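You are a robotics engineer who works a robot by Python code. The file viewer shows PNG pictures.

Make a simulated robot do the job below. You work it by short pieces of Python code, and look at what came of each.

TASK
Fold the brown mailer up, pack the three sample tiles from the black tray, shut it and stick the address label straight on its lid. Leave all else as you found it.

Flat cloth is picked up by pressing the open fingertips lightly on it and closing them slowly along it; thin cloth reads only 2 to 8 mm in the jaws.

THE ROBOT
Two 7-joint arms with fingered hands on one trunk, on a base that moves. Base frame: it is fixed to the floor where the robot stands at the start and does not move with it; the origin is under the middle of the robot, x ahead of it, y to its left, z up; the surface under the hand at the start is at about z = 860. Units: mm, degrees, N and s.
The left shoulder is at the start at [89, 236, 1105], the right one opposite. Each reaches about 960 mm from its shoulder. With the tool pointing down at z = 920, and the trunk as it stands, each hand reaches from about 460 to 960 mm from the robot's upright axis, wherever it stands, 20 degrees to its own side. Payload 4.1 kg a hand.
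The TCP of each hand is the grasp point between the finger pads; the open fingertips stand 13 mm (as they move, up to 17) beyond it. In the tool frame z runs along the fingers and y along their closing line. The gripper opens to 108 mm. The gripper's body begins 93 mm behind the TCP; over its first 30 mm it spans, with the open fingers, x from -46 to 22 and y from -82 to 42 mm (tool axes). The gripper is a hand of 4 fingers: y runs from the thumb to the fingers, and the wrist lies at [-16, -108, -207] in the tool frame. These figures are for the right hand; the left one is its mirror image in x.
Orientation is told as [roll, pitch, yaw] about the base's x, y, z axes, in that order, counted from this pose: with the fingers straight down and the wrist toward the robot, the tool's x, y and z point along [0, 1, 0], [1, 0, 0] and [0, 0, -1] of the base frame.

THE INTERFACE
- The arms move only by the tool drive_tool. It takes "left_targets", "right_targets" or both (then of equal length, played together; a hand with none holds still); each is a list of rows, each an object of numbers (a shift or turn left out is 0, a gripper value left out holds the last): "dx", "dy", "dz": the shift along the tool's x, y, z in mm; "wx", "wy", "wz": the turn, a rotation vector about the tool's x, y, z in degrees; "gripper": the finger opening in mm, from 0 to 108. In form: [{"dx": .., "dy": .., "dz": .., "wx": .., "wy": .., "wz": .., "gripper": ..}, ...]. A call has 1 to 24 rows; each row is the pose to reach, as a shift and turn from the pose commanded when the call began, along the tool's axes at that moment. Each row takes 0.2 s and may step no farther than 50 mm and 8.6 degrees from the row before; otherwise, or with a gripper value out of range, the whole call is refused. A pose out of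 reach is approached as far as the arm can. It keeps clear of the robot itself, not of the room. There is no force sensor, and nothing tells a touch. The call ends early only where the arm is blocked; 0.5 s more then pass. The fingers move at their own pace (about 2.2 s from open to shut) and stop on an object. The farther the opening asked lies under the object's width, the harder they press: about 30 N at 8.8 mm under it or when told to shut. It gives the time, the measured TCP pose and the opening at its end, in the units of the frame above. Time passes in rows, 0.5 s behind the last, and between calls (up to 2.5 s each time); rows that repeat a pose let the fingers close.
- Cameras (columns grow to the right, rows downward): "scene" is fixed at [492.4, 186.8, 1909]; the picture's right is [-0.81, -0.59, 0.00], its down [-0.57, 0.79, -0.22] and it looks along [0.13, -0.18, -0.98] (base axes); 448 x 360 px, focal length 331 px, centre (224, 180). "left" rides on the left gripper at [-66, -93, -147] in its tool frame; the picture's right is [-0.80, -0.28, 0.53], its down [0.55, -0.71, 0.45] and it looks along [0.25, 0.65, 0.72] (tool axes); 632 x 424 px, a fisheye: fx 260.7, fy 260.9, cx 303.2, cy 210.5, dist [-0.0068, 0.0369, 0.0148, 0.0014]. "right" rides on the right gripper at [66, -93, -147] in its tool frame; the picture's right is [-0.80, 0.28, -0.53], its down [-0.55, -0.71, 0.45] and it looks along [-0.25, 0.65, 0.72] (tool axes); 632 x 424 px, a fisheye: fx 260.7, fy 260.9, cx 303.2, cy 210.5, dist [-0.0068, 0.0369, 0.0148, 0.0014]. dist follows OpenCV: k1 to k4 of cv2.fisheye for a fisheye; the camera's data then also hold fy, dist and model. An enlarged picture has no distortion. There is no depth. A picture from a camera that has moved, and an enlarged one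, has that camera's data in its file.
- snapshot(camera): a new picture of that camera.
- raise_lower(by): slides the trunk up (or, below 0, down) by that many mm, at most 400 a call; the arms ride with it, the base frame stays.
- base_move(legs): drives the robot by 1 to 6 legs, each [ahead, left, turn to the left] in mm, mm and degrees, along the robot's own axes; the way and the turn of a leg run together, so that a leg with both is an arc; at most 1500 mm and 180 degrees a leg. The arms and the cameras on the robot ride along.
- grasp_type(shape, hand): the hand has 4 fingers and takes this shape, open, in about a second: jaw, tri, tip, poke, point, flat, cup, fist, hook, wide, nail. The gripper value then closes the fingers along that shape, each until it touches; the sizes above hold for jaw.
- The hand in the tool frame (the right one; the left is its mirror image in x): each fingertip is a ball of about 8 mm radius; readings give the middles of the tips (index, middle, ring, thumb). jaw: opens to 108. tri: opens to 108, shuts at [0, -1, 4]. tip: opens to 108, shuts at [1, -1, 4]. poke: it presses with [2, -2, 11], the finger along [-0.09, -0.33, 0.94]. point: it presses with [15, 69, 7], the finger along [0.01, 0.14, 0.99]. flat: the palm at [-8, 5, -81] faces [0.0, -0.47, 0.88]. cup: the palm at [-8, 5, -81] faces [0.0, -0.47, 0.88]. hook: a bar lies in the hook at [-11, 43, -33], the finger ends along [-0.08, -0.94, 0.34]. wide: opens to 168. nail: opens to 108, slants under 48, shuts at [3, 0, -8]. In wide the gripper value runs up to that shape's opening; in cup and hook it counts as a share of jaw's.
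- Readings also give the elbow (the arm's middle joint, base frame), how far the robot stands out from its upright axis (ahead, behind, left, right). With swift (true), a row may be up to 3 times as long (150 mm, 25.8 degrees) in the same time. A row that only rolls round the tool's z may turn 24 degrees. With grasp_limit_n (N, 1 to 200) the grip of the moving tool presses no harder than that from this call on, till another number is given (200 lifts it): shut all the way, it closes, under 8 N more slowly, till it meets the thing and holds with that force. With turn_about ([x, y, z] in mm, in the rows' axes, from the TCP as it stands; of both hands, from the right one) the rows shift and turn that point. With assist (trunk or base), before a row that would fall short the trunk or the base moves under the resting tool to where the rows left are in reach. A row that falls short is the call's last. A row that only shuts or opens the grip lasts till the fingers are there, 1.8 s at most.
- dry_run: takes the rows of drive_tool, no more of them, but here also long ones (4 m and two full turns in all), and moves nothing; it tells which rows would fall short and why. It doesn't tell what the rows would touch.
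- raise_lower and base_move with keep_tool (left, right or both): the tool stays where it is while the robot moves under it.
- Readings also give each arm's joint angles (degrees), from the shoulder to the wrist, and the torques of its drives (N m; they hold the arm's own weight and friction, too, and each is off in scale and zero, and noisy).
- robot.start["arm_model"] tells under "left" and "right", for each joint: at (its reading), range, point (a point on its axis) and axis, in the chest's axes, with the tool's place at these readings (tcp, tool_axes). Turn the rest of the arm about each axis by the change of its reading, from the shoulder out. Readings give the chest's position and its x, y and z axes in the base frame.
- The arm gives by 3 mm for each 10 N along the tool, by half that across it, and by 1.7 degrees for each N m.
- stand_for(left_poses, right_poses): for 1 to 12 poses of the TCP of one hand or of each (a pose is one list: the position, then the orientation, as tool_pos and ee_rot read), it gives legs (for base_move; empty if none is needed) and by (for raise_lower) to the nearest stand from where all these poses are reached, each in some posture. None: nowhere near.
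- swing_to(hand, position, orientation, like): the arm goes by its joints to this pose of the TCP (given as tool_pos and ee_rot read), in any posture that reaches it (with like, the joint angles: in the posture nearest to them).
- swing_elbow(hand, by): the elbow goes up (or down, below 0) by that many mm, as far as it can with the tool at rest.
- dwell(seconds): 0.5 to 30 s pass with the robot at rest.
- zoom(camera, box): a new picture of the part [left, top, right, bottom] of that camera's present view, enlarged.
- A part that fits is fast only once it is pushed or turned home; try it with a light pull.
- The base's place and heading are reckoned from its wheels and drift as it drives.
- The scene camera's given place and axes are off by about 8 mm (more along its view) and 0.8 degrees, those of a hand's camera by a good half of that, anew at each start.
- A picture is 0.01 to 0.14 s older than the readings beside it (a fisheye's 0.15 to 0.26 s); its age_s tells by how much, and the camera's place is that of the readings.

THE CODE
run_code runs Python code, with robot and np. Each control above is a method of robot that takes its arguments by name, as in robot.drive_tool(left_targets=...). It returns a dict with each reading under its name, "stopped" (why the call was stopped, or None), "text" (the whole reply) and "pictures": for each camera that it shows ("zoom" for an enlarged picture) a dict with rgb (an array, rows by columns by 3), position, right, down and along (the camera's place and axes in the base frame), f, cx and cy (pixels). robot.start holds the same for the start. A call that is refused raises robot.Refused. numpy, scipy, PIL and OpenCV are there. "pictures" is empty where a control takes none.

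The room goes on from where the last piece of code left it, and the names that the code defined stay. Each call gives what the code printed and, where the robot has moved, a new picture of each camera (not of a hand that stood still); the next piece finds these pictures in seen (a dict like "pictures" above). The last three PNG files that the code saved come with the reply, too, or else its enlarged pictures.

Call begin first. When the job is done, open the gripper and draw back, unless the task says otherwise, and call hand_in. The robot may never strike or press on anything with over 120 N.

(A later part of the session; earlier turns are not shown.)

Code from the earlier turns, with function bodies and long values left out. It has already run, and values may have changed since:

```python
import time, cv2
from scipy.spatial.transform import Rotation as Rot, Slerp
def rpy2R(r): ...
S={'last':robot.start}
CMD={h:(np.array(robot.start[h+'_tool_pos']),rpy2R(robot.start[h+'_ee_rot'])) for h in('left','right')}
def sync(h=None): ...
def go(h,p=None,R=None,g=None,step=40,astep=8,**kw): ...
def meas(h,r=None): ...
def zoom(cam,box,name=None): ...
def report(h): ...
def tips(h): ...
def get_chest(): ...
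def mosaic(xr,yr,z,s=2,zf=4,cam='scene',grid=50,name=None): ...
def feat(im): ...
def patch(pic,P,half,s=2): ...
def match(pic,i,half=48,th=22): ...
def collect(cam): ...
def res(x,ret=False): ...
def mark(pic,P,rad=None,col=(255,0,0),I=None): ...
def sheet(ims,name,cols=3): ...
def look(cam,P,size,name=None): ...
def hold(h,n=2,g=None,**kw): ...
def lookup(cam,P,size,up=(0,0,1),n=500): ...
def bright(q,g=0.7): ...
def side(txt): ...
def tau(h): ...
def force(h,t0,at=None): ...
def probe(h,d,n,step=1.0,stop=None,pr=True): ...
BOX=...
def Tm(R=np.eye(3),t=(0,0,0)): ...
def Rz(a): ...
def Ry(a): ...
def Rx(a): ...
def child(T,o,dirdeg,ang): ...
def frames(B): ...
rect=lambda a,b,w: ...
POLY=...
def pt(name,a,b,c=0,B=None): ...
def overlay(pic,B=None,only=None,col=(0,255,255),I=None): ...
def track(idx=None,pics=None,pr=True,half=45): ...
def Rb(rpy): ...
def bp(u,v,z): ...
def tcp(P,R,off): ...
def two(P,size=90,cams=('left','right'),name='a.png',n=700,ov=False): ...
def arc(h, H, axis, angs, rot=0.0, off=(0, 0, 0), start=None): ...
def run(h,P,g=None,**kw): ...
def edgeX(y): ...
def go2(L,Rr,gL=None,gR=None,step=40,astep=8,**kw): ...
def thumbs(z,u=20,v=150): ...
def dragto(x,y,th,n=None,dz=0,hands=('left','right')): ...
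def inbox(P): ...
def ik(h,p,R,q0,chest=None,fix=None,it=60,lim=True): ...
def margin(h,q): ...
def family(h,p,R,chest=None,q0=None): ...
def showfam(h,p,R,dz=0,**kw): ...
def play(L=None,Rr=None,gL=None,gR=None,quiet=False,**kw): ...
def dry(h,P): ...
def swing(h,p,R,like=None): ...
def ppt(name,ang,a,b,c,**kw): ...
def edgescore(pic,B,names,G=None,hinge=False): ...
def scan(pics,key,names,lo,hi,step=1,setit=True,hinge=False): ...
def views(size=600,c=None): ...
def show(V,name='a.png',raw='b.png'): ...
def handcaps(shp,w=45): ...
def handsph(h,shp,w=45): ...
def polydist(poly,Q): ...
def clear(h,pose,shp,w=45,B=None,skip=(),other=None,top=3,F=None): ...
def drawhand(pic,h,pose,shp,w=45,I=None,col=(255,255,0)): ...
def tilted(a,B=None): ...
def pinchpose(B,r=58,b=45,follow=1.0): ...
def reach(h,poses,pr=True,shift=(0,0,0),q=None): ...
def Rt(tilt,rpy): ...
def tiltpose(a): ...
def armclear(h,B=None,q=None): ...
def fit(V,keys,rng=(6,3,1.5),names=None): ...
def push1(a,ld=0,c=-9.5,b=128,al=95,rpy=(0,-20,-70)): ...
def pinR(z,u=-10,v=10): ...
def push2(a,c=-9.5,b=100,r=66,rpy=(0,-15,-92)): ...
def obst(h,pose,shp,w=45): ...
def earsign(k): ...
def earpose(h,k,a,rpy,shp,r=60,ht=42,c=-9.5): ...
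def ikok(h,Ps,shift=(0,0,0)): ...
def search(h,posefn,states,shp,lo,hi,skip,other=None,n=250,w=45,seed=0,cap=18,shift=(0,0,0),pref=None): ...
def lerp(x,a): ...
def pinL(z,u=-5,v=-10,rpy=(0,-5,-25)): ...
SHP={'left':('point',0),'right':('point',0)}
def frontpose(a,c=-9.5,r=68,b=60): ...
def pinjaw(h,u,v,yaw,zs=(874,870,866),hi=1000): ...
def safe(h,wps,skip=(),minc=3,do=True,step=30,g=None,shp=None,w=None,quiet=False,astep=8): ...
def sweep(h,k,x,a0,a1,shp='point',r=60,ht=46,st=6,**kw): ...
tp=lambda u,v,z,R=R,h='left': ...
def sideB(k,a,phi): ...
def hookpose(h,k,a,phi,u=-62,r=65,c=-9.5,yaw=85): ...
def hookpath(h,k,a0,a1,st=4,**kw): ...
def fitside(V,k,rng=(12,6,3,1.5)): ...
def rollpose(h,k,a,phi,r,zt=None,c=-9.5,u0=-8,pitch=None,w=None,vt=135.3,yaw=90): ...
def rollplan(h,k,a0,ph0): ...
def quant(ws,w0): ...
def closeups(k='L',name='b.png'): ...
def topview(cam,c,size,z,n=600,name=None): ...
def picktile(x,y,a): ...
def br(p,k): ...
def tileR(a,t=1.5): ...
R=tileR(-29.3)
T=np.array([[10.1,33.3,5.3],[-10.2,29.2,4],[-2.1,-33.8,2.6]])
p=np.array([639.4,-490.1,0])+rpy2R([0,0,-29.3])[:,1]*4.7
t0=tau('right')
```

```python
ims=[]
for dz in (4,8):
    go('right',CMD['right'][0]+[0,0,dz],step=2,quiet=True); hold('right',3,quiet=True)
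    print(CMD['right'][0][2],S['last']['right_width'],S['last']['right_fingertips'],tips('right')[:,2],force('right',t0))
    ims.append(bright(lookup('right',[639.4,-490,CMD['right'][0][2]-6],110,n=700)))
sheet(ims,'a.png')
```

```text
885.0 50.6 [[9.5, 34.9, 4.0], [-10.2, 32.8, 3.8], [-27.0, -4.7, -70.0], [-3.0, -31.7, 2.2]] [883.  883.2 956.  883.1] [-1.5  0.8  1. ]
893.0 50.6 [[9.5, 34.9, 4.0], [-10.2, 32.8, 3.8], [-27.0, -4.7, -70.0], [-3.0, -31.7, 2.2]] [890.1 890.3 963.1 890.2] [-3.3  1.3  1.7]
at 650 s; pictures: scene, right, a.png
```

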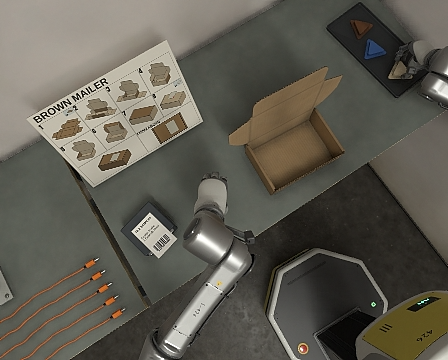

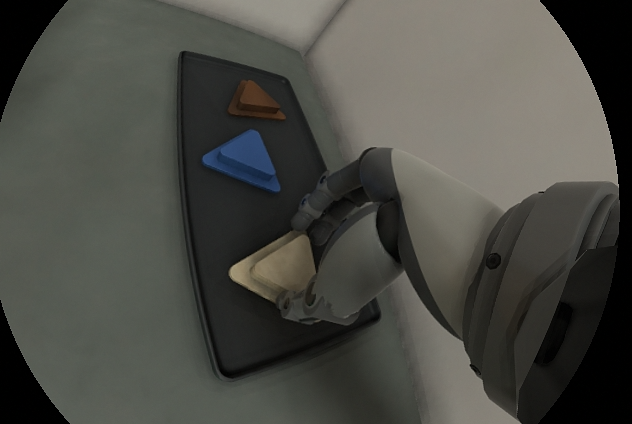

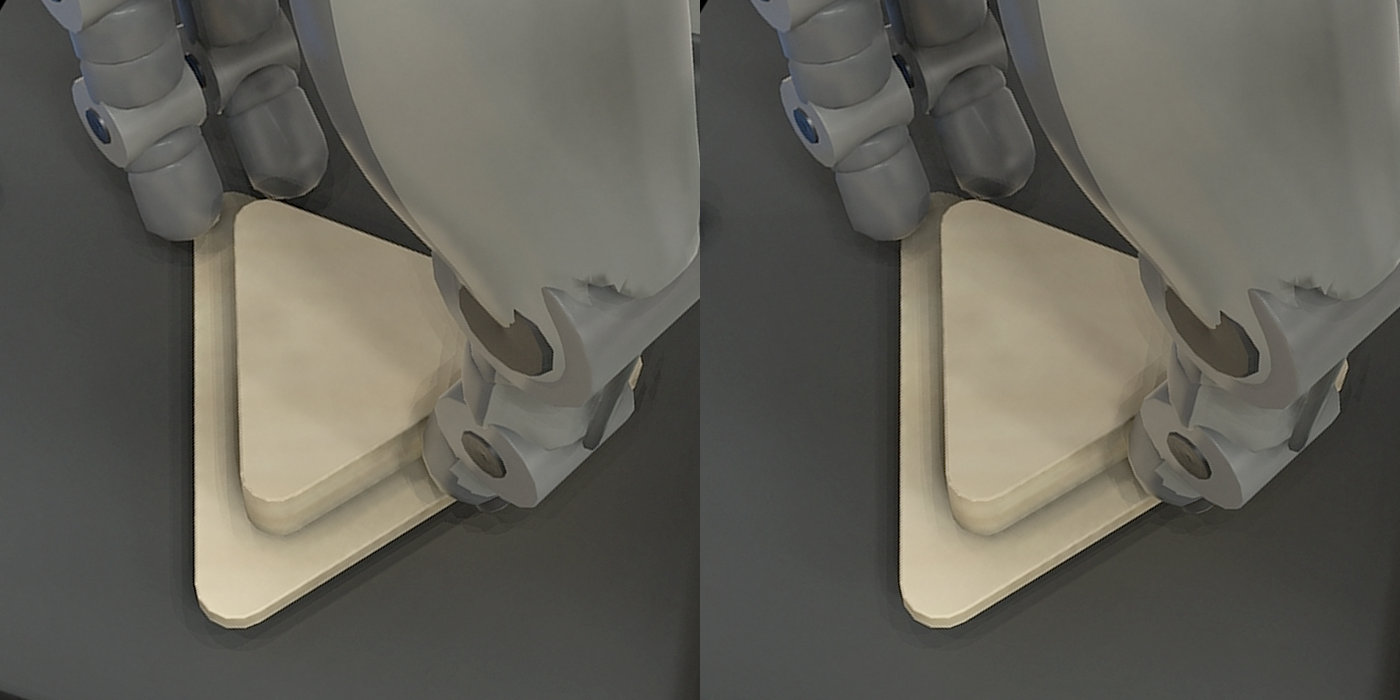

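```python
def handzoom(h='right',box=(215,200,345,330)):
    return zoom(h,box)
z0=handzoom(); S['last']=robot.dwell(seconds=3); z1=handzoom()
print(S['last']['right_fingertips'])
g0=cv2.cvtColor(z0['rgb'],cv2.COLOR_RGB2GRAY).astype('f4'); g1=cv2.cvtColor(z1['rgb'],cv2.COLOR_RGB2GRAY).astype('f4')
print(z0['rgb'].shape, cv2.phaseCorrelate(g0,g1))
sheet([bright(z0),bright(z1)],'a.png')
def tileTCP(u,v,a,z):
    p=bp(u,v,0); p[2]=z; return p+rpy2R([0,0,a])[:,1]*4.7
print(bp(0,0,0))
SHP['right']=('tri',60)
p0=CMD['right'][0]
wps=[(p0+[0,0,15],tileR(-29.3)),([600,-300,915],tileR(-15)),([580,-240,985],tileR(-5)),(tileTCP(-8,62,0,985),tileR(0)),(tileTCP(-8,62,0,882),tileR(0))]
safe('right',wps,do=False,skip=('base',))
```

```text
[[9.5, 34.9, 4.0], [-10.2, 32.8, 3.8], [-27.0, -4.7, -70.0], [-3.0, -31.7, 2.2]]
(632, 632, 3) ((0.006943165414440955, 0.005867952867845361), 0.942020682990551)
[567.1 -12.1   0. ]
Traceback (most recent call last):
  File "code110", line 14, in <module>
    safe('right',wps,do=False,skip=('base',))
    ~~~~^^^^^^^^^^^^^^^^^^^^^^^^^^^^^^^^^^^^^
  File "code67", line 5, in safe
    cs=[(clear(h,P,shp,w,F=F,skip=skip,other=other,top=1)[0],i) for i,P in enumerate(Pf)]; c=min(cs[1:] or cs); o=min(obst(h,P,shp,w) for P in Pf)
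         ~~~~~^^^^^^^^^^^^^^^^^^^^^^^^^^^^^^^^^^^^^^^^^^^
  File "code39", line 57, in clear
    Q=(Pw-F[k][:3,3])@F[k][:3,:3]; add(k,polydist(poly,Q)-Rd-1)
                                   ~~~^^^^^^^^^^^^^^^^^^^^^^^^^
  File "code39", line 53, in add
    for sk,sn in skip:
        ^^^^^
ValueError: too many values to unpack (expected 2)
at 653 s; pictures: scene, a.png
```

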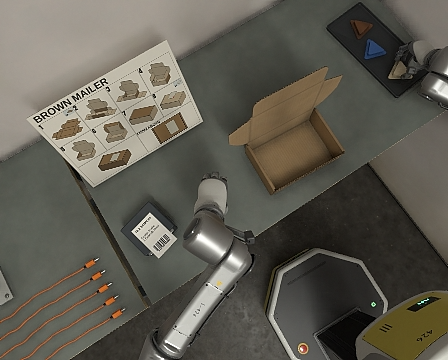

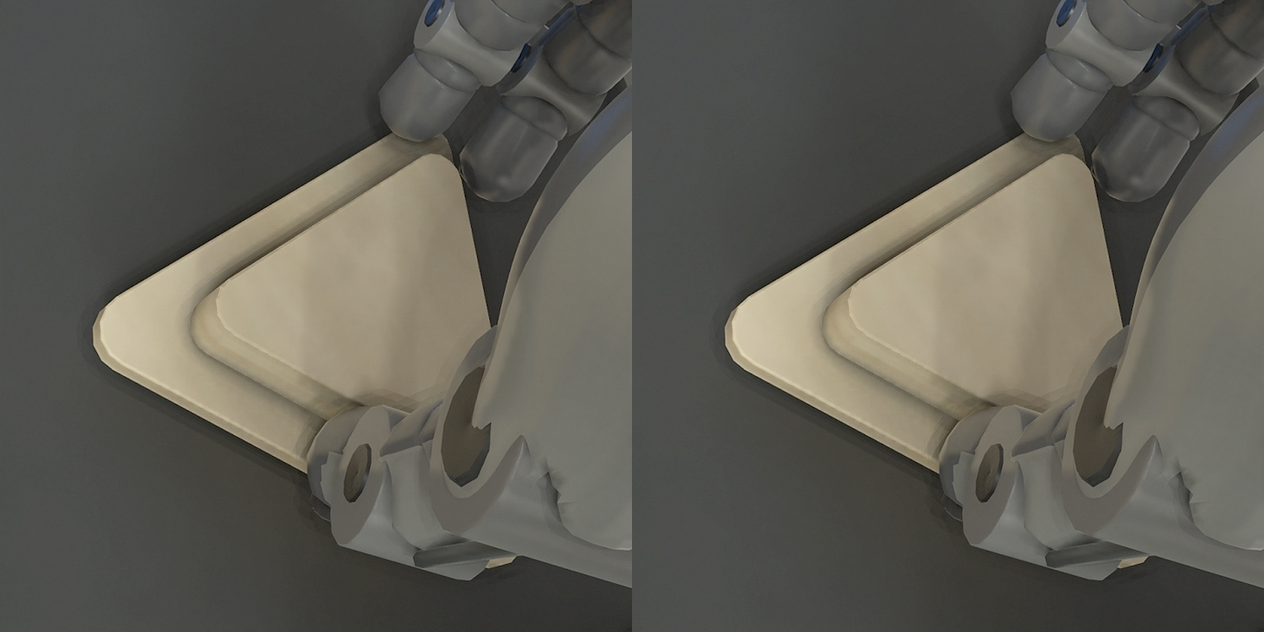

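```python
print(BOX)
for k,v in POLY.items(): print(k,np.round(v,1).tolist())
safe('right',wps,do=False)
```

```text
{'x': 567.1071428571429, 'y': -12.142857142857142, 'th': -2.220446049250313e-16, 'z': 862.5, 'front': 88.21428571428571, 'back': 87.19642857142856, 'lid': -1.0178571428571432, 'tuck': 0, 'dustL': 1.2499999999999982, 'dustR': 0, 'eFL': 90, 'eFR': 90, 'eBL': 90, 'eBR': 90, 'sideL': 90, 'sideR': 90, 'spL': 90.0, 'spR': 90.0, 'inL': 90.0, 'inR': 90.0, 'pitch': 0}
base [[-81.7, -126.0], [81.7, -126.0], [81.7, 126.0], [-81.7, 126.0]]
front [[0.0, -123.2], [78.0, -123.2], [78.0, -11.0], [67.0, 0.0], [78.0, 11.0], [78.0, 123.2], [0.0, 123.2]]
back [[0.0, -123.2], [78.5, -123.2], [78.5, 123.2], [0.0, 123.2]]
lid [[0.0, -115.3], [159.0, -115.3], [159.0, 115.3], [0.0, 115.3]]
tuck [[0.0, -110.3], [50.0, -110.3], [65.5, -104.0], [72.0, -88.0], [72.0, 88.0], [65.5, 104.0], [50.0, 110.3], [0.0, 110.3]]
dustL [[0.0, -2.0], [12.0, -4.0], [26.0, -11.0], [40.0, -23.0], [55.0, -43.0], [68.3, -69.0], [68.3, -128.0], [0.0, -152.0]]
eBL [[0.0, -3.0], [73.0, -3.0], [77.3, -7.0], [77.3, -61.0], [52.0, -73.0], [0.0, -76.5]]
eFL [[0.0, 3.0], [73.0, 3.0], [77.3, 7.0], [77.3, 61.0], [52.0, 73.0], [0.0, 76.5]]
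sideL [[0.0, -83.0], [78.5, -83.0], [78.5, 83.0], [0.0, 83.0]]
spL [[0.0, -79.0], [6.5, -79.0], [6.5, 79.0], [0.0, 79.0]]
inL [[0.0, -79.0], [75.5, -76.0], [75.5, -58.0], [79.0, -56.0], [79.0, -30.0], [75.5, -28.0], [75.5, 28.0], [79.0, 30.0], [79.0, 56.0], [75.5, 58.0], [75.5, 76.0], [0.0, 79.0]]
dustR [[0.0, 2.0], [12.0, 4.0], [26.0, 11.0], [40.0, 23.0], [55.0, 43.0], [68.3, 69.0], [68.3, 128.0], [0.0, 152.0]]
eBR [[0.0, 3.0], [73.0, 3.0], [77.3, 7.0], [77.3, 61.0], [52.0, 73.0], [0.0, 76.5]]
eFR [[0.0, -3.0], [73.0, -3.0], [77.3, -7.0], [77.3, -61.0], [52.0, -73.0], [0.0, -76.5]]
sideR [[0.0, -83.0], [78.5, -83.0], [78.5, 83.0], [0.0, 83.0]]
spR [[0.0, -79.0], [6.5, -79.0], [6.5, 79.0], [0.0, 79.0]]
inR [[0.0, -79.0], [75.5, -76.0], [75.5, -58.0], [79.0, -56.0], [79.0, -30.0], [75.5, -28.0], [75.5, 28.0], [79.0, 30.0], [79.0, 56.0], [75.5, 58.0], [75.5, 76.0], [0.0, 79.0]]
path right clear ((6.6, 'base', 'thumb2'), 72) of 73 block 264 ik margin 11 elbow 524
at 653 s; pictures: none, as the robot has not moved
```

```python
safe('right',wps,do=False,skip=(('base',''),('table','')))
go('right',p0+[0,0,15],step=5,quiet=True)
safe('right',wps[1:4],step=15)
print(S['last']['right_fingertips'])
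```

```text
path right clear ((17.3, 'front', 'thumb0'), 72) of 73 block 264 ik margin 11 elbow 524
path right clear ((19.8, 'dustR', 'index0'), 33) of 60 block 312 ik margin 11 elbow 524
right pos [564.7  50.  984.8] rpy [ 0.2 -1.6 -0. ] err [ 0.9  0.2 -0.2] [ 0.2 -0.1  0. ] w 50.7 elb [ 379. -277. 1064.] q [  61.   26.  -58.  114.   30. -104.   81.]
[[9.5, 34.9, 4.0], [-10.2, 32.1, 3.9], [-27.0, -4.7, -70.0], [-3.0, -31.7, 2.2]]
at 664 s; pictures: scene, right
```

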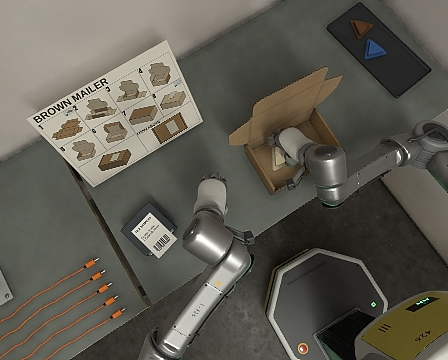

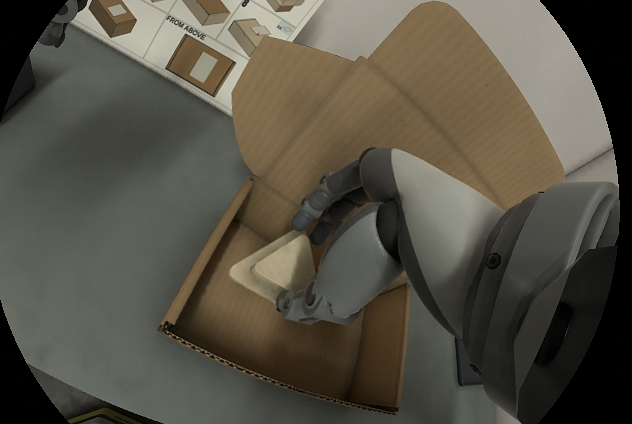

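```python
go('right',tileTCP(-8,62,0,895),step=12,quiet=True); go('right',tileTCP(-8,62,0,882),step=4)
probe('right',[0,0,-1],5,1.0,stop=2.5)
sheet([bright(handzoom())],'a.png')
```

```text
right pos [565.4  49.2 882. ] rpy [-0.  -1.4 -0.1] err [ 1.6 -0.6  0. ] [ 0.   0.1 -0.1] w 50.7 elb [ 351. -284. 1022.] q [ 54.  25. -67. 109.  21. -94.  83.]
0 cmd [563.8  49.9 881. ] meas [565.8  49.8 879.9] lag -1.1 F [ 1.2  1.5 -2.1] tipz [876.8 876.8 949.8 876.9] df [0. 0. 0. 0.]
1 cmd [563.8  49.9 880. ] meas [565.6  50.8 879.4] lag -0.6 F [-0.4 -0.4 -0.6] tipz [876.3 876.3 949.3 876.4] df [0. 0. 0. 0.]
2 cmd [563.8  49.9 879. ] meas [566.2  50.8 879.4] lag 0.4 F [ 0.7  0.7 -1.5] tipz [876.3 876.3 949.3 876.4] df [0. 0. 0. 0.]
3 cmd [563.8  49.9 878. ] meas [563.5  50.2 877.3] lag -0.7 F [ 2.2  0.6 -0.1] tipz [874.3 874.3 947.1 874.2] df [0. 0. 0. 0.]
4 cmd [563.8  49.9 877. ] meas [563.7  50.4 877.2] lag 0.2 F [-0.4 -0.6  1.8] tipz [874.2 874.2 947.  874.1] df [0. 0. 0. 0.]
at 669 s; pictures: scene, right, a.png
```

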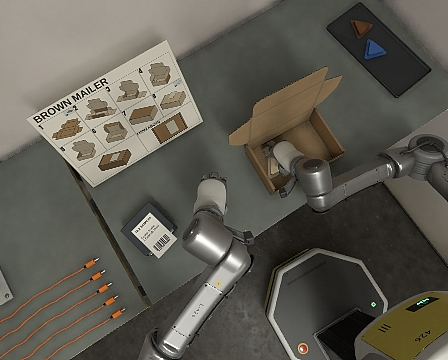

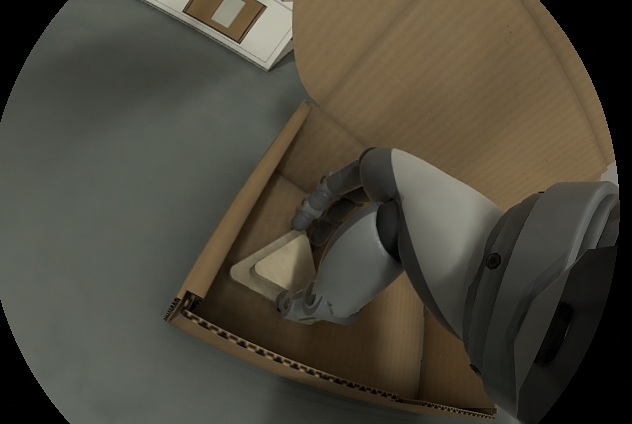

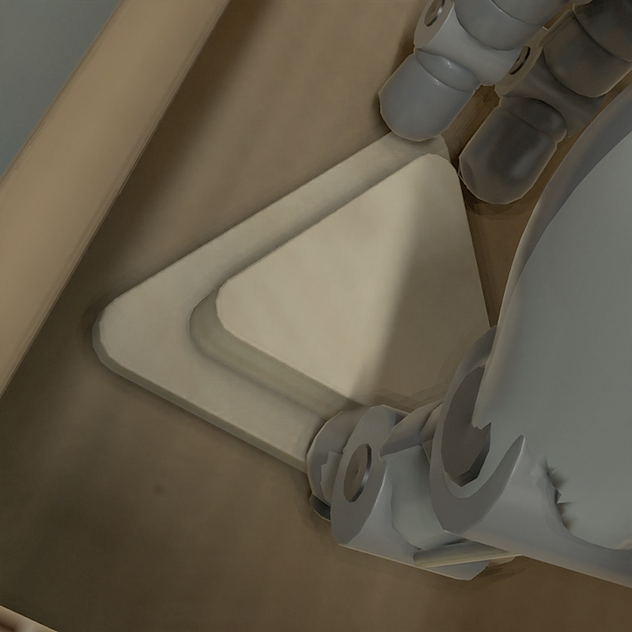

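```python
hold('right',3,62,quiet=True); SHP['right']=('tri',62)
go('right',CMD['right'][0]+[0,0,20],step=7,quiet=True); go('right',tileTCP(-8,62,0,985),step=30,quiet=True)
Ia,pa=topview('right',(567,-12),300,870)
R=tileR(-12.7); pb=np.array([755,-468.3,0])+rpy2R([0,0,-12.7])[:,1]*4.7
safe('right',[([580,-240,985],tileR(-5)),([640,-330,985],tileR(-10)),(pb+[0,0,935],R)],step=35)
I,p=topview('right',(755,-468),130,877,n=700)
sheet([Ia,I],'a.png')
```

```text
path right clear ((19.4, 'dustR', 'index0'), 25) of 61 block 320 ik margin 12 elbow 503
right pos [ 759.1 -467.5  935.7] rpy [ -0.2  -1.7 -12.9] err [-0.5  1.8  0.7] [-0.2 -0.2 -0.2] w 62.4 elb [ 296. -458. 1113.] q [ 52.  55. -41.  66.  50. -59.  34.]
at 678 s; pictures: scene, right, a.png
```

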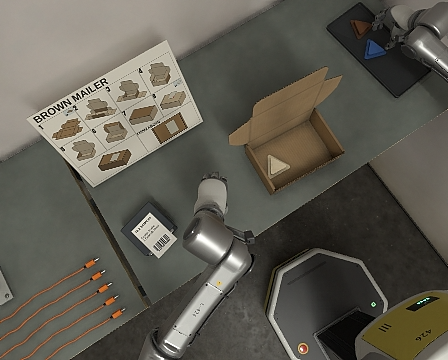

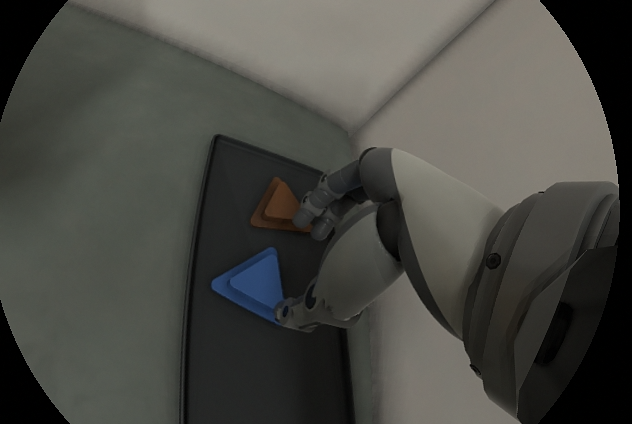

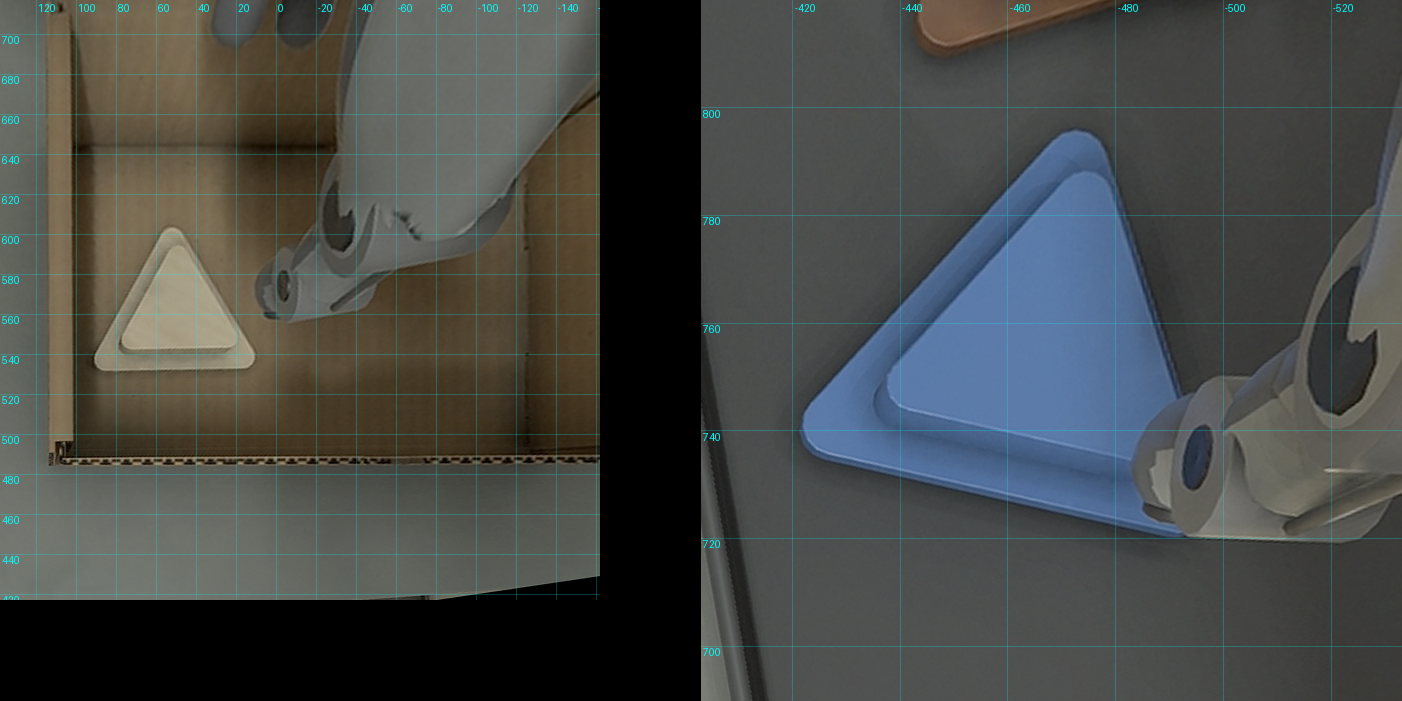

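```python
def avg(h,n=3):
    return np.mean([meas(h)[0] for _ in range(n) if hold(h,1,quiet=True)],0)
def picktile2(x,y,a,z=878.2):
    R=tileR(a); p=np.array([x,y,0])+rpy2R([0,0,a])[:,1]*4.7
    go('right',p+[0,0,900],R,g=59,step=15,quiet=True); go('right',p+[0,0,884],R,step=5,quiet=True)
    e=avg('right',4)-CMD['right'][0]; print('offset',e); e[:2]*=0.5
    go('right',p+[0,0,z]-e,step=2,quiet=True); t0=tau('right'); print(S['last']['right_fingertips'],tips('right')[:,2])
    for g in (54,50,46,42,38):
        hold('right',2,g,grasp_limit_n=7,quiet=True); print(g,S['last']['right_width'],S['last']['right_fingertips'],tips('right')[:,2],force('right',t0))
    ims=[bright(handzoom())]
    for dz,st in ((3,1),(10,2)):
        go('right',CMD['right'][0]+[0,0,dz],step=st,quiet=True); hold('right',2,quiet=True)
        print(CMD['right'][0][2],S['last']['right_width'],S['last']['right_fingertips'])
    ims.append(bright(handzoom())); sheet(ims,'a.png')
picktile2(756.6,-468.2,-12.7)
```

```text
offset [-0.4 -0.6  0.2]
[[10.4, 36.9, 4.8], [-9.9, 37.2, 4.1], [-27.2, -8.5, -58.9], [-4.5, -38.2, 2.6]] [873.9 874.6 936.3 873.9]
54 52.3 [[9.8, 35.1, 3.8], [-8.6, 33.1, 4.3], [-27.0, -7.2, -65.7], [-3.1, -32.9, 3.5]] [876.5 876.1 945.  875. ] [ 1.4 -0.   1.7]
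50 50.8 [[10.6, 34.9, 4.7], [-10.5, 32.3, 4.1], [-26.6, -5.4, -69.8], [-2.7, -32.0, 2.9]] [875.4 876.  948.9 875.4] [1.  0.1 2.2]
46 50.4 [[10.4, 34.8, 3.9], [-9.2, 32.6, 4.8], [-27.1, -4.5, -70.8], [-2.7, -32.0, 2.9]] [876.3 875.4 950.  875.5] [-0.2  0.6  2.7]
42 50.4 [[10.4, 34.8, 3.9], [-10.0, 31.7, 4.0], [-27.1, -4.5, -70.8], [-2.7, -32.0, 2.9]] [876.3 876.2 950.  875.5] [0.1 0.7 2.6]
38 50.4 [[10.4, 34.8, 3.9], [-10.0, 31.7, 4.0], [-27.1, -4.5, -70.8], [-2.7, -32.0, 2.9]] [876.4 876.3 950.1 875.6] [1.6 0.1 1.8]
881.0250000000001 50.0 [[10.4, 34.8, 3.9], [-10.0, 31.7, 4.0], [-27.1, -4.5, -70.8], [-2.7, -32.0, 2.9]]
891.0250000000001 50.0 [[10.4, 34.8, 3.9], [-10.0, 31.7, 4.0], [-27.1, -4.5, -70.8], [-2.7, -32.0, 2.9]]
at 690 s; pictures: scene, right, a.png
```

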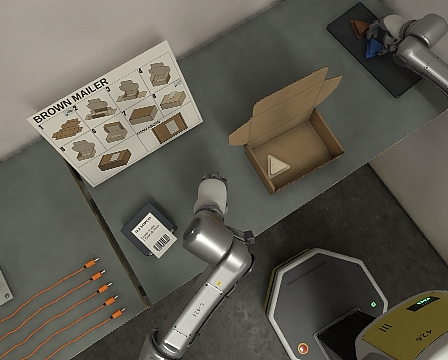

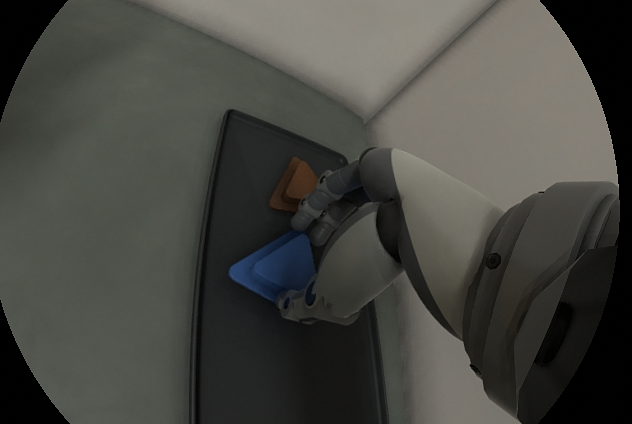

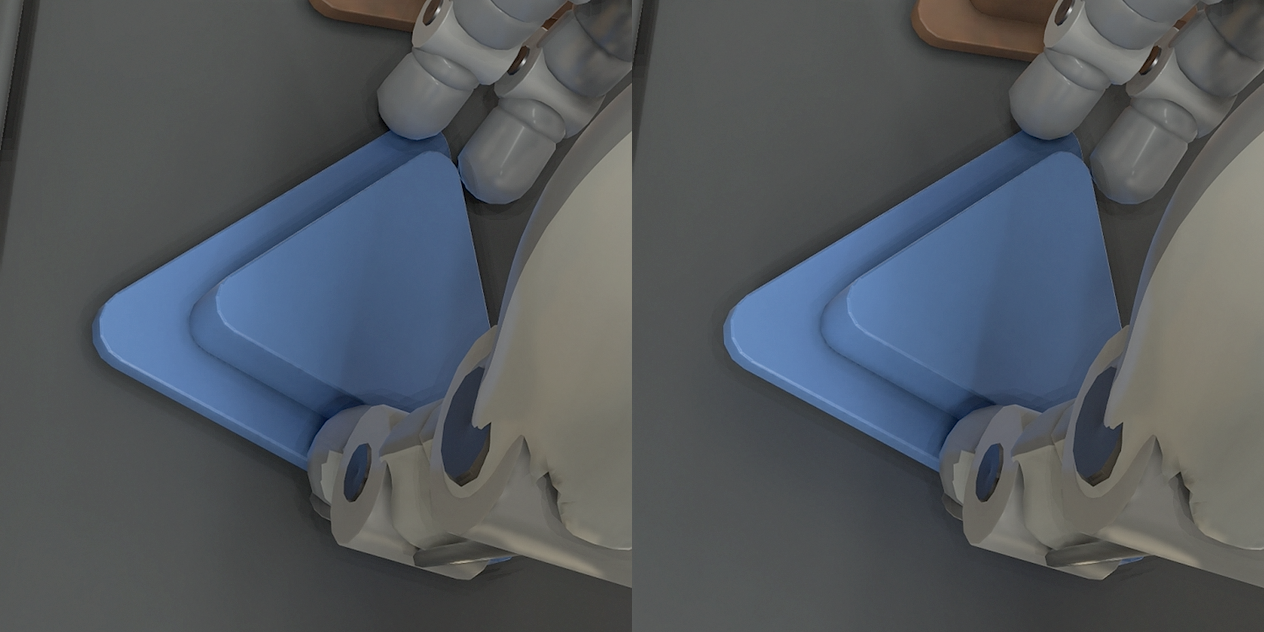

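```python
p0=CMD['right'][0]; SHP['right']=('tri',62)
for a in (60,-60,45):
    wps=[(p0+[0,0,20],tileR(-12.7)),([620,-320,925],tileR(-5)),([570,-240,985],tileR(0)),(tileTCP(0,-60,0,985),tileR(a*0.3)),(tileTCP(16,-2,a,985),tileR(a)),(tileTCP(16,-2,a,880),tileR(a))]
    try: safe('right',wps,do=False,skip=(('base',''),('table','')))
    except Exception as e: print(a,e)
```

```text
path right clear ((6.4, 'back', 'ring0'), 73) of 74 block 348 ik margin 19 elbow 509
path right clear ((22.6, 'back', 'index0'), 73) of 74 block 271 ik margin 0 elbow 509
dry right ok
path right clear ((-0.3, 'back', 'ring0'), 70) of 71 block 355 ik margin 19 elbow 509
45 not clear
at 690 s; pictures: scene
```

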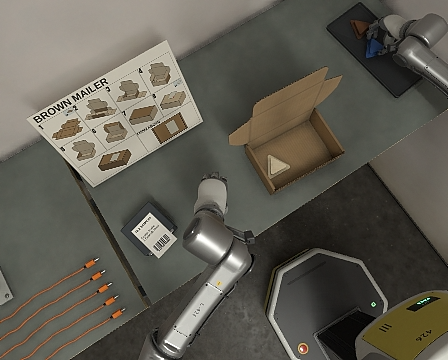

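```python
a=60
wps=[(p0+[0,0,20],tileR(-12.7)),([620,-320,925],tileR(-5)),([570,-240,985],tileR(0)),(tileTCP(0,-60,0,985),tileR(a*0.3)),(tileTCP(12,-2,a,985),tileR(a))]
go('right',p0+[0,0,20],step=5,quiet=True)
safe('right',wps[1:],step=15,astep=5)
print(S['last']['right_fingertips'])
def setdown(u,v,a):
    safe('right',[(tileTCP(u,v,a,895),tileR(a))],step=12,quiet=True); go('right',tileTCP(u,v,a,881),step=4)
    probe('right',[0,0,-1],4,1.0,stop=2.5)
    sheet([bright(handzoom(box=(180,160,380,360)))],'a.png')
if S['last']['right_width']>45: setdown(12,-2,a)
```

```text
path right clear ((14.7, 'lid', 'ring0'), 55) of 61 block 356 ik margin 19 elbow 509
right pos [582.3 -11.2 985.1] rpy [ 0.  -1.5 59.6] err [ 0.8 -1.1  0.1] [-0.  -0.  -0.4] w 50.0 elb [ 347. -393. 1108.] q [ 59.  44. -50. 112.  68. -67.  13.]
[[10.4, 34.8, 3.9], [-10.0, 31.7, 4.0], [-27.1, -4.5, -70.8], [-2.7, -32.0, 2.9]]
path right clear ((11.1, 'back', 'ring0'), 8) of 9 block 348 ik margin 33 elbow 390
right pos [582.  -10.4 879.9] rpy [ 0.  -1.5 59.6] err [ 0.6 -0.3 -1.1] [-0.  -0.  -0.4] w 50.0 elb [ 325. -387. 1049.] q [ 51.  41. -55. 107.  59. -60.   9.]
0 cmd [581.5 -10.1 880. ] meas [583.   -9.5 879.5] lag 0.6 F [-1.4 -0.7  1.2] tipz [876.5 876.3 950.2 875.8] df [0. 0. 0. 0.]
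1 cmd [581.5 -10.1 879. ] meas [582.3 -10.6 878.8] lag 0.9 F [-0.9 -0.2  0.6] tipz [875.8 875.6 949.5 875.1] df [0. 0. 0. 0.]
2 cmd [581.5 -10.1 878. ] meas [583.3 -10.8 878.6] lag 1.7 F [-0.7  0.2  1.7] tipz [875.6 875.4 949.3 874.9] df [0. 0. 0. 0.]
3 cmd [581.5 -10.1 877. ] meas [583.2 -10.6 878.4] lag 2.5 F [ 0.2 -1.   4.9] tipz [875.4 875.2 949.1 874.7] df [0. 0. 0. 0.]
at 706 s; pictures: scene, right, a.png
```

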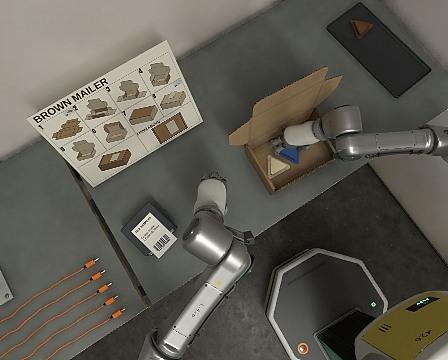

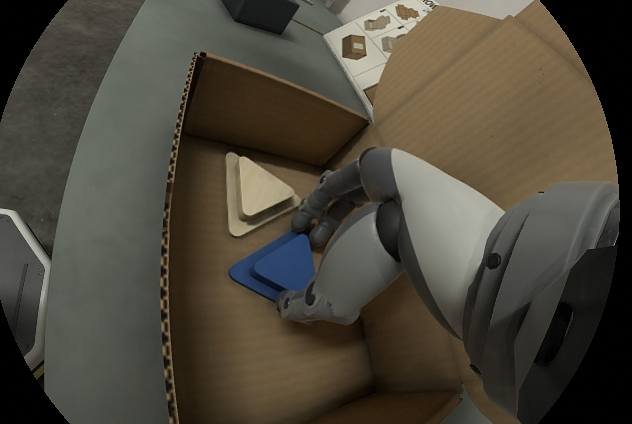

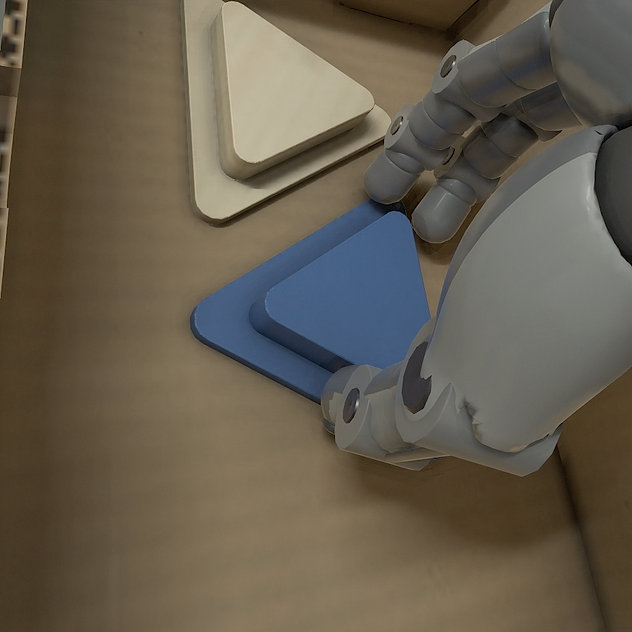

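```python
go('right',CMD['right'][0]+[0,0,1],quiet=True); hold('right',3,59,quiet=True); SHP['right']=('tri',60)
go('right',CMD['right'][0]+[0,0,20],step=7,quiet=True); go('right',tileTCP(12,-2,60,985),step=30,quiet=True)
safe('right',[(tileTCP(0,-60,0,985),tileR(20)),([580,-240,985],tileR(5)),([700,-400,985],tileR(10))],step=35)
I,p=topview('right',(852,-479),130,877,n=700); sheet([I],'a.png')
print({k:v for k,v in S['last'].items() if k not in('pictures','text')})
```

```text
path right clear ((15.2, 'lid', 'ring0'), 3) of 47 block 363 ik margin 20 elbow 514
right pos [ 702.2 -400.1  984.4] rpy [ 0.1 -1.4  9.9] err [ 2.2 -0.1 -0.6] [ 0.1  0.1 -0.1] w 59.4 elb [ 257. -502. 1135.] q [ 48.  64. -38.  88.  64. -62.  20.]
{'stopped': None, 'time': 713.9, 'left_tool_pos': [595.8, 93.3, 1060.1], 'left_ee_rot': [-0.1, 0.3, -55.0], 'left_width': 59.6, 'left_shape': 'jaw', 'left_fingertips': [[-8.7, 37.0, 5.1], [10.7, 37.5, 4.1], [27.9, 37.5, -0.6], [3.9, -38.7, 3.2]], 'left_joint angles': [48.3, 71.4, -35.1, 131.7, 69.5, -73.3, 37.6], 'left_joint torques': [16.12, 11.12, 10.02, 0.21, -1.36, 0.55, 0.11], 'left_elbow': [460.0, 512.4, 1170.0], 'right_tool_pos': [475.1, -600.6, 984.4], 'right_ee_rot': [0.1, -1.4, -15.1], 'right_width': 59.4, 'right_shape': 'tri', 'right_fingertips': [[9.0, 37.7, 4.1], [-10.1, 37.3, 4.8], [-27.3, -8.0, -60.4], [-3.0, -38.8, 2.9]], 'right_joint angles': [48.5, 64.0, -38.1, 87.6, 64.3, -61.6, 20.1], 'right_joint torques': [19.55, 15.86, 11.3, 1.21, -0.88, 0.73, 0.0], 'right_elbow': [28.4, -504.3, 1135.1], "right joints allow a turn about the tool's z of": [140.0, -70.0], 'trunk travel left (down, up)': [-715.0, 225.0], 'robot x, y, heading': [-29.5, 111.7, -24.6], 'stands out': [831.0, 289.0, 639.0, 619.0], 'chest position': [-24.1, 110.5, 1207.6], 'chest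 axes': [[0.9097, -0.4153, -0.0042], [0.4153, 0.9097, 0.0003], [0.0037, -0.002, 1.0]]}
at 714 s; pictures: scene, right, a.png
```

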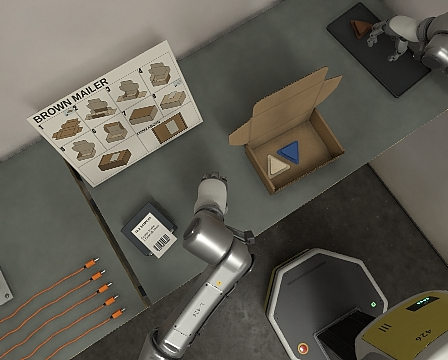

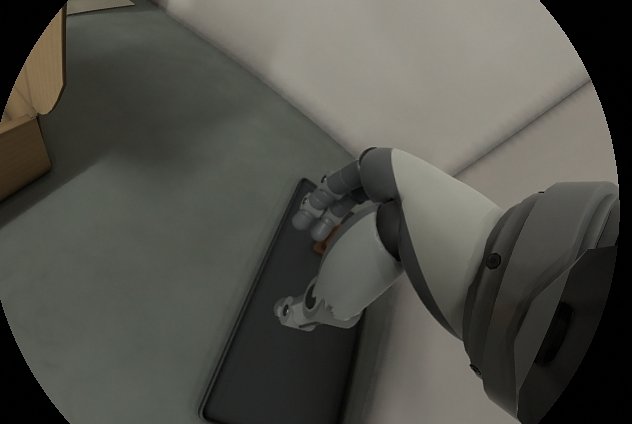

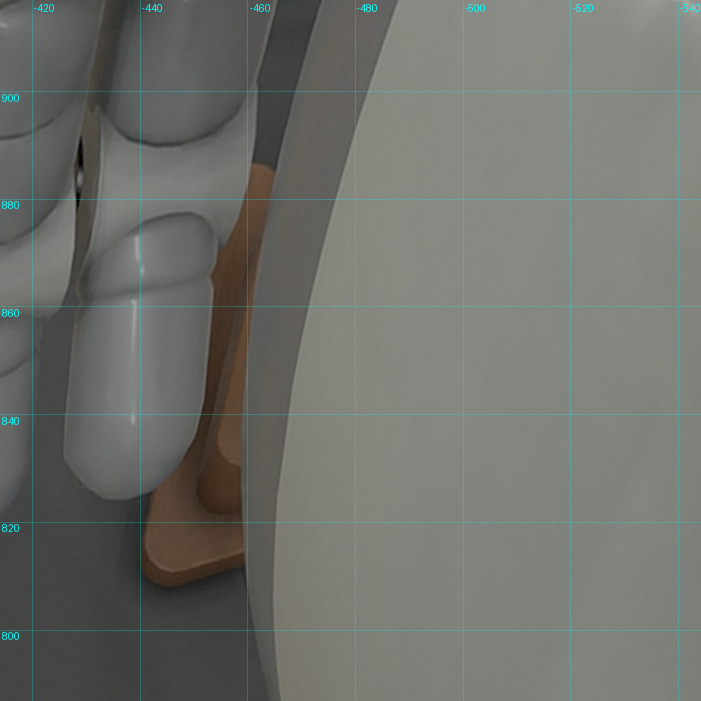

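```python
pb=np.array([852,-479,0])+rpy2R([0,0,16])[:,1]*4.7
for sh in ((0,0,0),(60,0,0),(80,0,0),(100,0,0),(60,0,-60),(30,0,-100)):
    print(sh); reach('right',[(pb+[0,0,935],tileR(16)),(pb+[0,0,877],tileR(16))],shift=sh)
for d in (0,50,100):
    P=(CMD['left'][0]+[d,0,0],CMD['left'][1]); print(d,clear('left',P,'jaw',60),obst('left',P,'jaw',60))
for sh in ((60,0,0),(80,0,0)):
    print(sh); reach('right',[([600,-300,925],tileR(0)),([570,-240,985],tileR(0)),(tileTCP(-8,-64,0,985),tileR(0)),(tileTCP(-8,-64,0,878),tileR(0))],shift=sh)
```

```text
(0, 0, 0)
    right NO [ 76.  36. -51.   8.  94. -54. -40.] margin 6 j4 elb [ 378. -370. 1164.]
    right NO [ 71.  34. -49.   8.  95. -50. -42.] margin 6 j4 elb [ 372. -366. 1131.]
(60, 0, 0)
    right NO [ 74.  42. -49.  15.  92. -55. -37.] margin 13 j4 elb [ 430. -387. 1172.]
    right NO [ 69.  40. -48.  15.  94. -51. -40.] margin 13 j4 elb [ 413. -402. 1134.]
(80, 0, 0)
    right ok [ 63.  50. -41.  41.  81. -57. -22.] margin 39 j4 elb [ 424. -421. 1149.]
    right ok [ 62.  45. -40.  30.  83. -52. -30.] margin 28 j4 elb [ 438. -392. 1132.]
(100, 0, 0)
    right ok [ 57.  55. -40.  53.  79. -56. -15.] margin 51 j4 elb [ 416. -452. 1137.]
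    right ok [ 55.  51. -40.  47.  80. -52. -19.] margin 45 j4 elb [ 420. -437. 1113.]
(60, 0, -60)
    right NO [ 76.  46. -50.  21.  91. -59. -32.] margin 19 j4 elb [ 442. -371. 1151.]
    right NO [ 70.  46. -50.  27.  91. -54. -29.] margin 25 j4 elb [ 448. -353. 1126.]
(30, 0, -100)
    right NO [ 84.  40. -52.   8.  93. -62. -38.] margin 6 j4 elb [ 407. -380. 1122.]
    right NO [ 79.  39. -51.   8.  93. -58. -40.] margin 6 j4 elb [ 406. -379. 1091.]
0 [(118.9, 'dustL', 'index0'), (167.1, 'lid', 'index0'), (171.3, 'sideL', 'index2')] 140.62034393765063
50 [(84.7, 'dustL', 'index1'), (143.0, 'lid', 'index0'), (147.8, 'tuck', 'index0')] 140.59994219551388
100 [(67.5, 'dustL', 'index1'), (132.8, 'lid', 'index0'), (137.8, 'tuck', 'index0')] 140.59994219551388
(60, 0, 0)
    right ok [ 29.  69. -39. 126.  37. -71.  61.] margin 18 j4 elb [ 232. -541. 1095.]
    right ok [ 36.  67. -39. 137.  41. -85.  68.] margin 7 j4 elb [ 267. -528. 1106.]
    right ok [  51.   43.  -54.  135.   33. -105.   81.] margin 9 j4 elb [ 384. -402. 1061.]
    right ok [ 42.  42. -63. 128.  19. -94.  81.] margin 16 j4 elb [ 346. -408. 1010.]
(80, 0, 0)
    right ok [ 26.  71. -38. 130.  36. -71.  63.] margin 14 j4 elb [ 238. -548. 1098.]
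    right ok [ 34.  68. -38. 140.  40. -86.  70.] margin 4 j4 elb [ 276. -535. 1107.]
    right ok [  51.   44.  -55.  138.   33. -107.   83.] margin 6 j4 elb [ 401. -403. 1058.]
    right ok [ 42.  43. -64. 131.  17. -96.  83.] margin 13 j4 elb [ 360. -411. 1007.]
at 714 s; pictures: none, as the robot has not moved
```

```python
r=robot.base_move(legs=[[95,0,0]]); S['last']=r; print(r['stopped'],r['robot x, y, heading']); sync('left'); sync('right'); report('left'); report('right')
safe('right',[(pb+[0,0,935],tileR(16))],step=25)
I,p=topview('right',(852,-479),130,877,n=700); sheet([I],'a.png')
```

```text
None [55.1, 75.1, -24.5]
left pos [ 613.3  279.4 1060.1] rpy [ -0.2   0.4 -30. ] err [0. 0. 0.] [0. 0. 0.] w 59.6 elb [ 313.  602. 1169.] q [ 48.  71. -35. 132.  70. -73.  38.]
right pos [ 797.  -399.6  982.2] rpy [ 0.1 -1.4  9.9] err [0. 0. 0.] [0. 0. 0.] w 59.4 elb [ 350. -502. 1136.] q [ 48.  64. -38.  88.  64. -62.  20.]
path right clear ((63.1, 'table', 'thumb2'), 10) of 11 block 748 ik margin 47 elbow 494
right pos [ 854.8 -478.8  936.8] rpy [-0.4 -1.5 16.2] err [-1.7 -1.1  1.8] [-0.4 -0.1  0.2] w 59.4 elb [ 411. -448. 1137.] q [ 58.  54. -38.  51.  78. -57. -16.]
at 717 s; pictures: scene, right, left, a.png
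```

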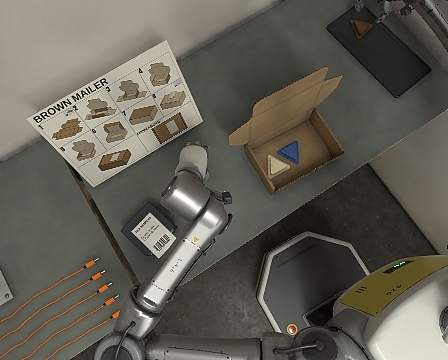

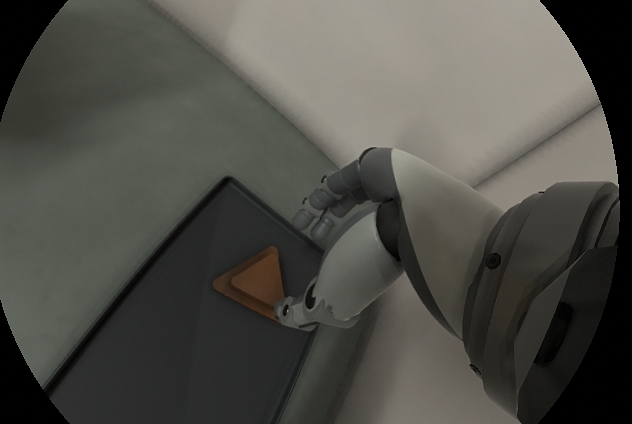

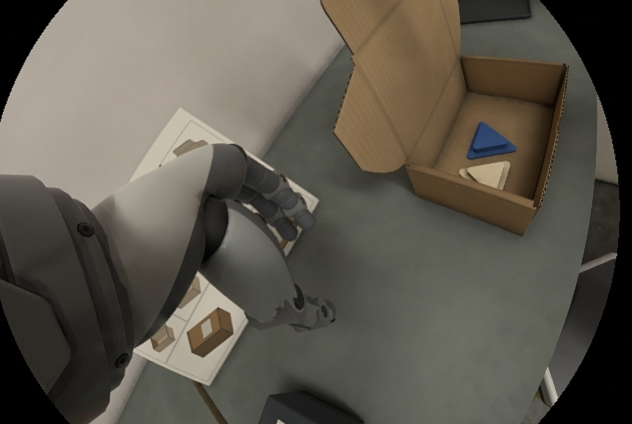

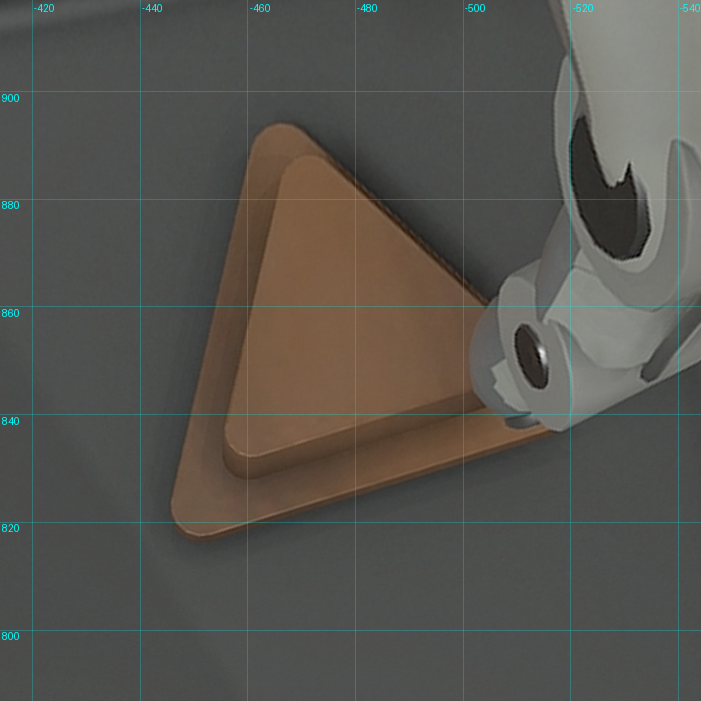

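```python
picktile2(857,-479.1,16.4)
```

```text
offset [-1.1 -1.9  4. ]
[[9.0, 37.7, 4.1], [-10.1, 37.3, 4.8], [-27.3, -8.0, -60.4], [-3.0, -38.8, 2.9]] [874.3 873.7 937.7 873.4]
54 51.3 [[9.5, 36.9, 4.8], [-10.3, 32.9, 4.4], [-26.5, -6.8, -67.2], [-2.4, -31.5, 3.1]] [875.9 876.4 947.1 876. ] [-1.1  0.1  2.9]
50 51.8 [[10.1, 36.5, 3.7], [-10.3, 32.9, 4.4], [-26.0, -4.7, -70.6], [-2.4, -31.5, 3.1]] [876.6 876.  950.1 875.6] [-0.8  0.7  2.5]
46 51.9 [[10.1, 36.5, 3.7], [-9.9, 32.4, 2.8], [-27.8, -5.5, -70.7], [-2.4, -31.5, 3.1]] [876.6 877.5 950.2 875.7] [-0.7  0.6  2.2]
42 52.1 [[10.1, 36.5, 3.7], [-9.9, 32.4, 2.8], [-27.8, -5.5, -70.7], [-2.5, -31.3, 1.8]] [876.5 877.5 950.1 876.9] [-0.9  0.1  2. ]
38 52.1 [[10.1, 36.5, 3.7], [-9.9, 32.4, 2.8], [-27.8, -5.5, -70.7], [-2.5, -31.3, 1.8]] [876.5 877.5 950.1 876.9] [-1.3  0.4  2.5]
877.225 52.1 [[9.3, 36.1, 3.6], [-9.9, 32.4, 2.8], [-27.8, -5.5, -70.7], [-2.5, -31.3, 1.8]]
887.225 52.1 [[9.3, 36.1, 3.6], [-9.9, 32.4, 2.8], [-27.8, -5.5, -70.7], [-2.5, -31.3, 1.8]]
at 730 s; pictures: scene, right, a.png
```

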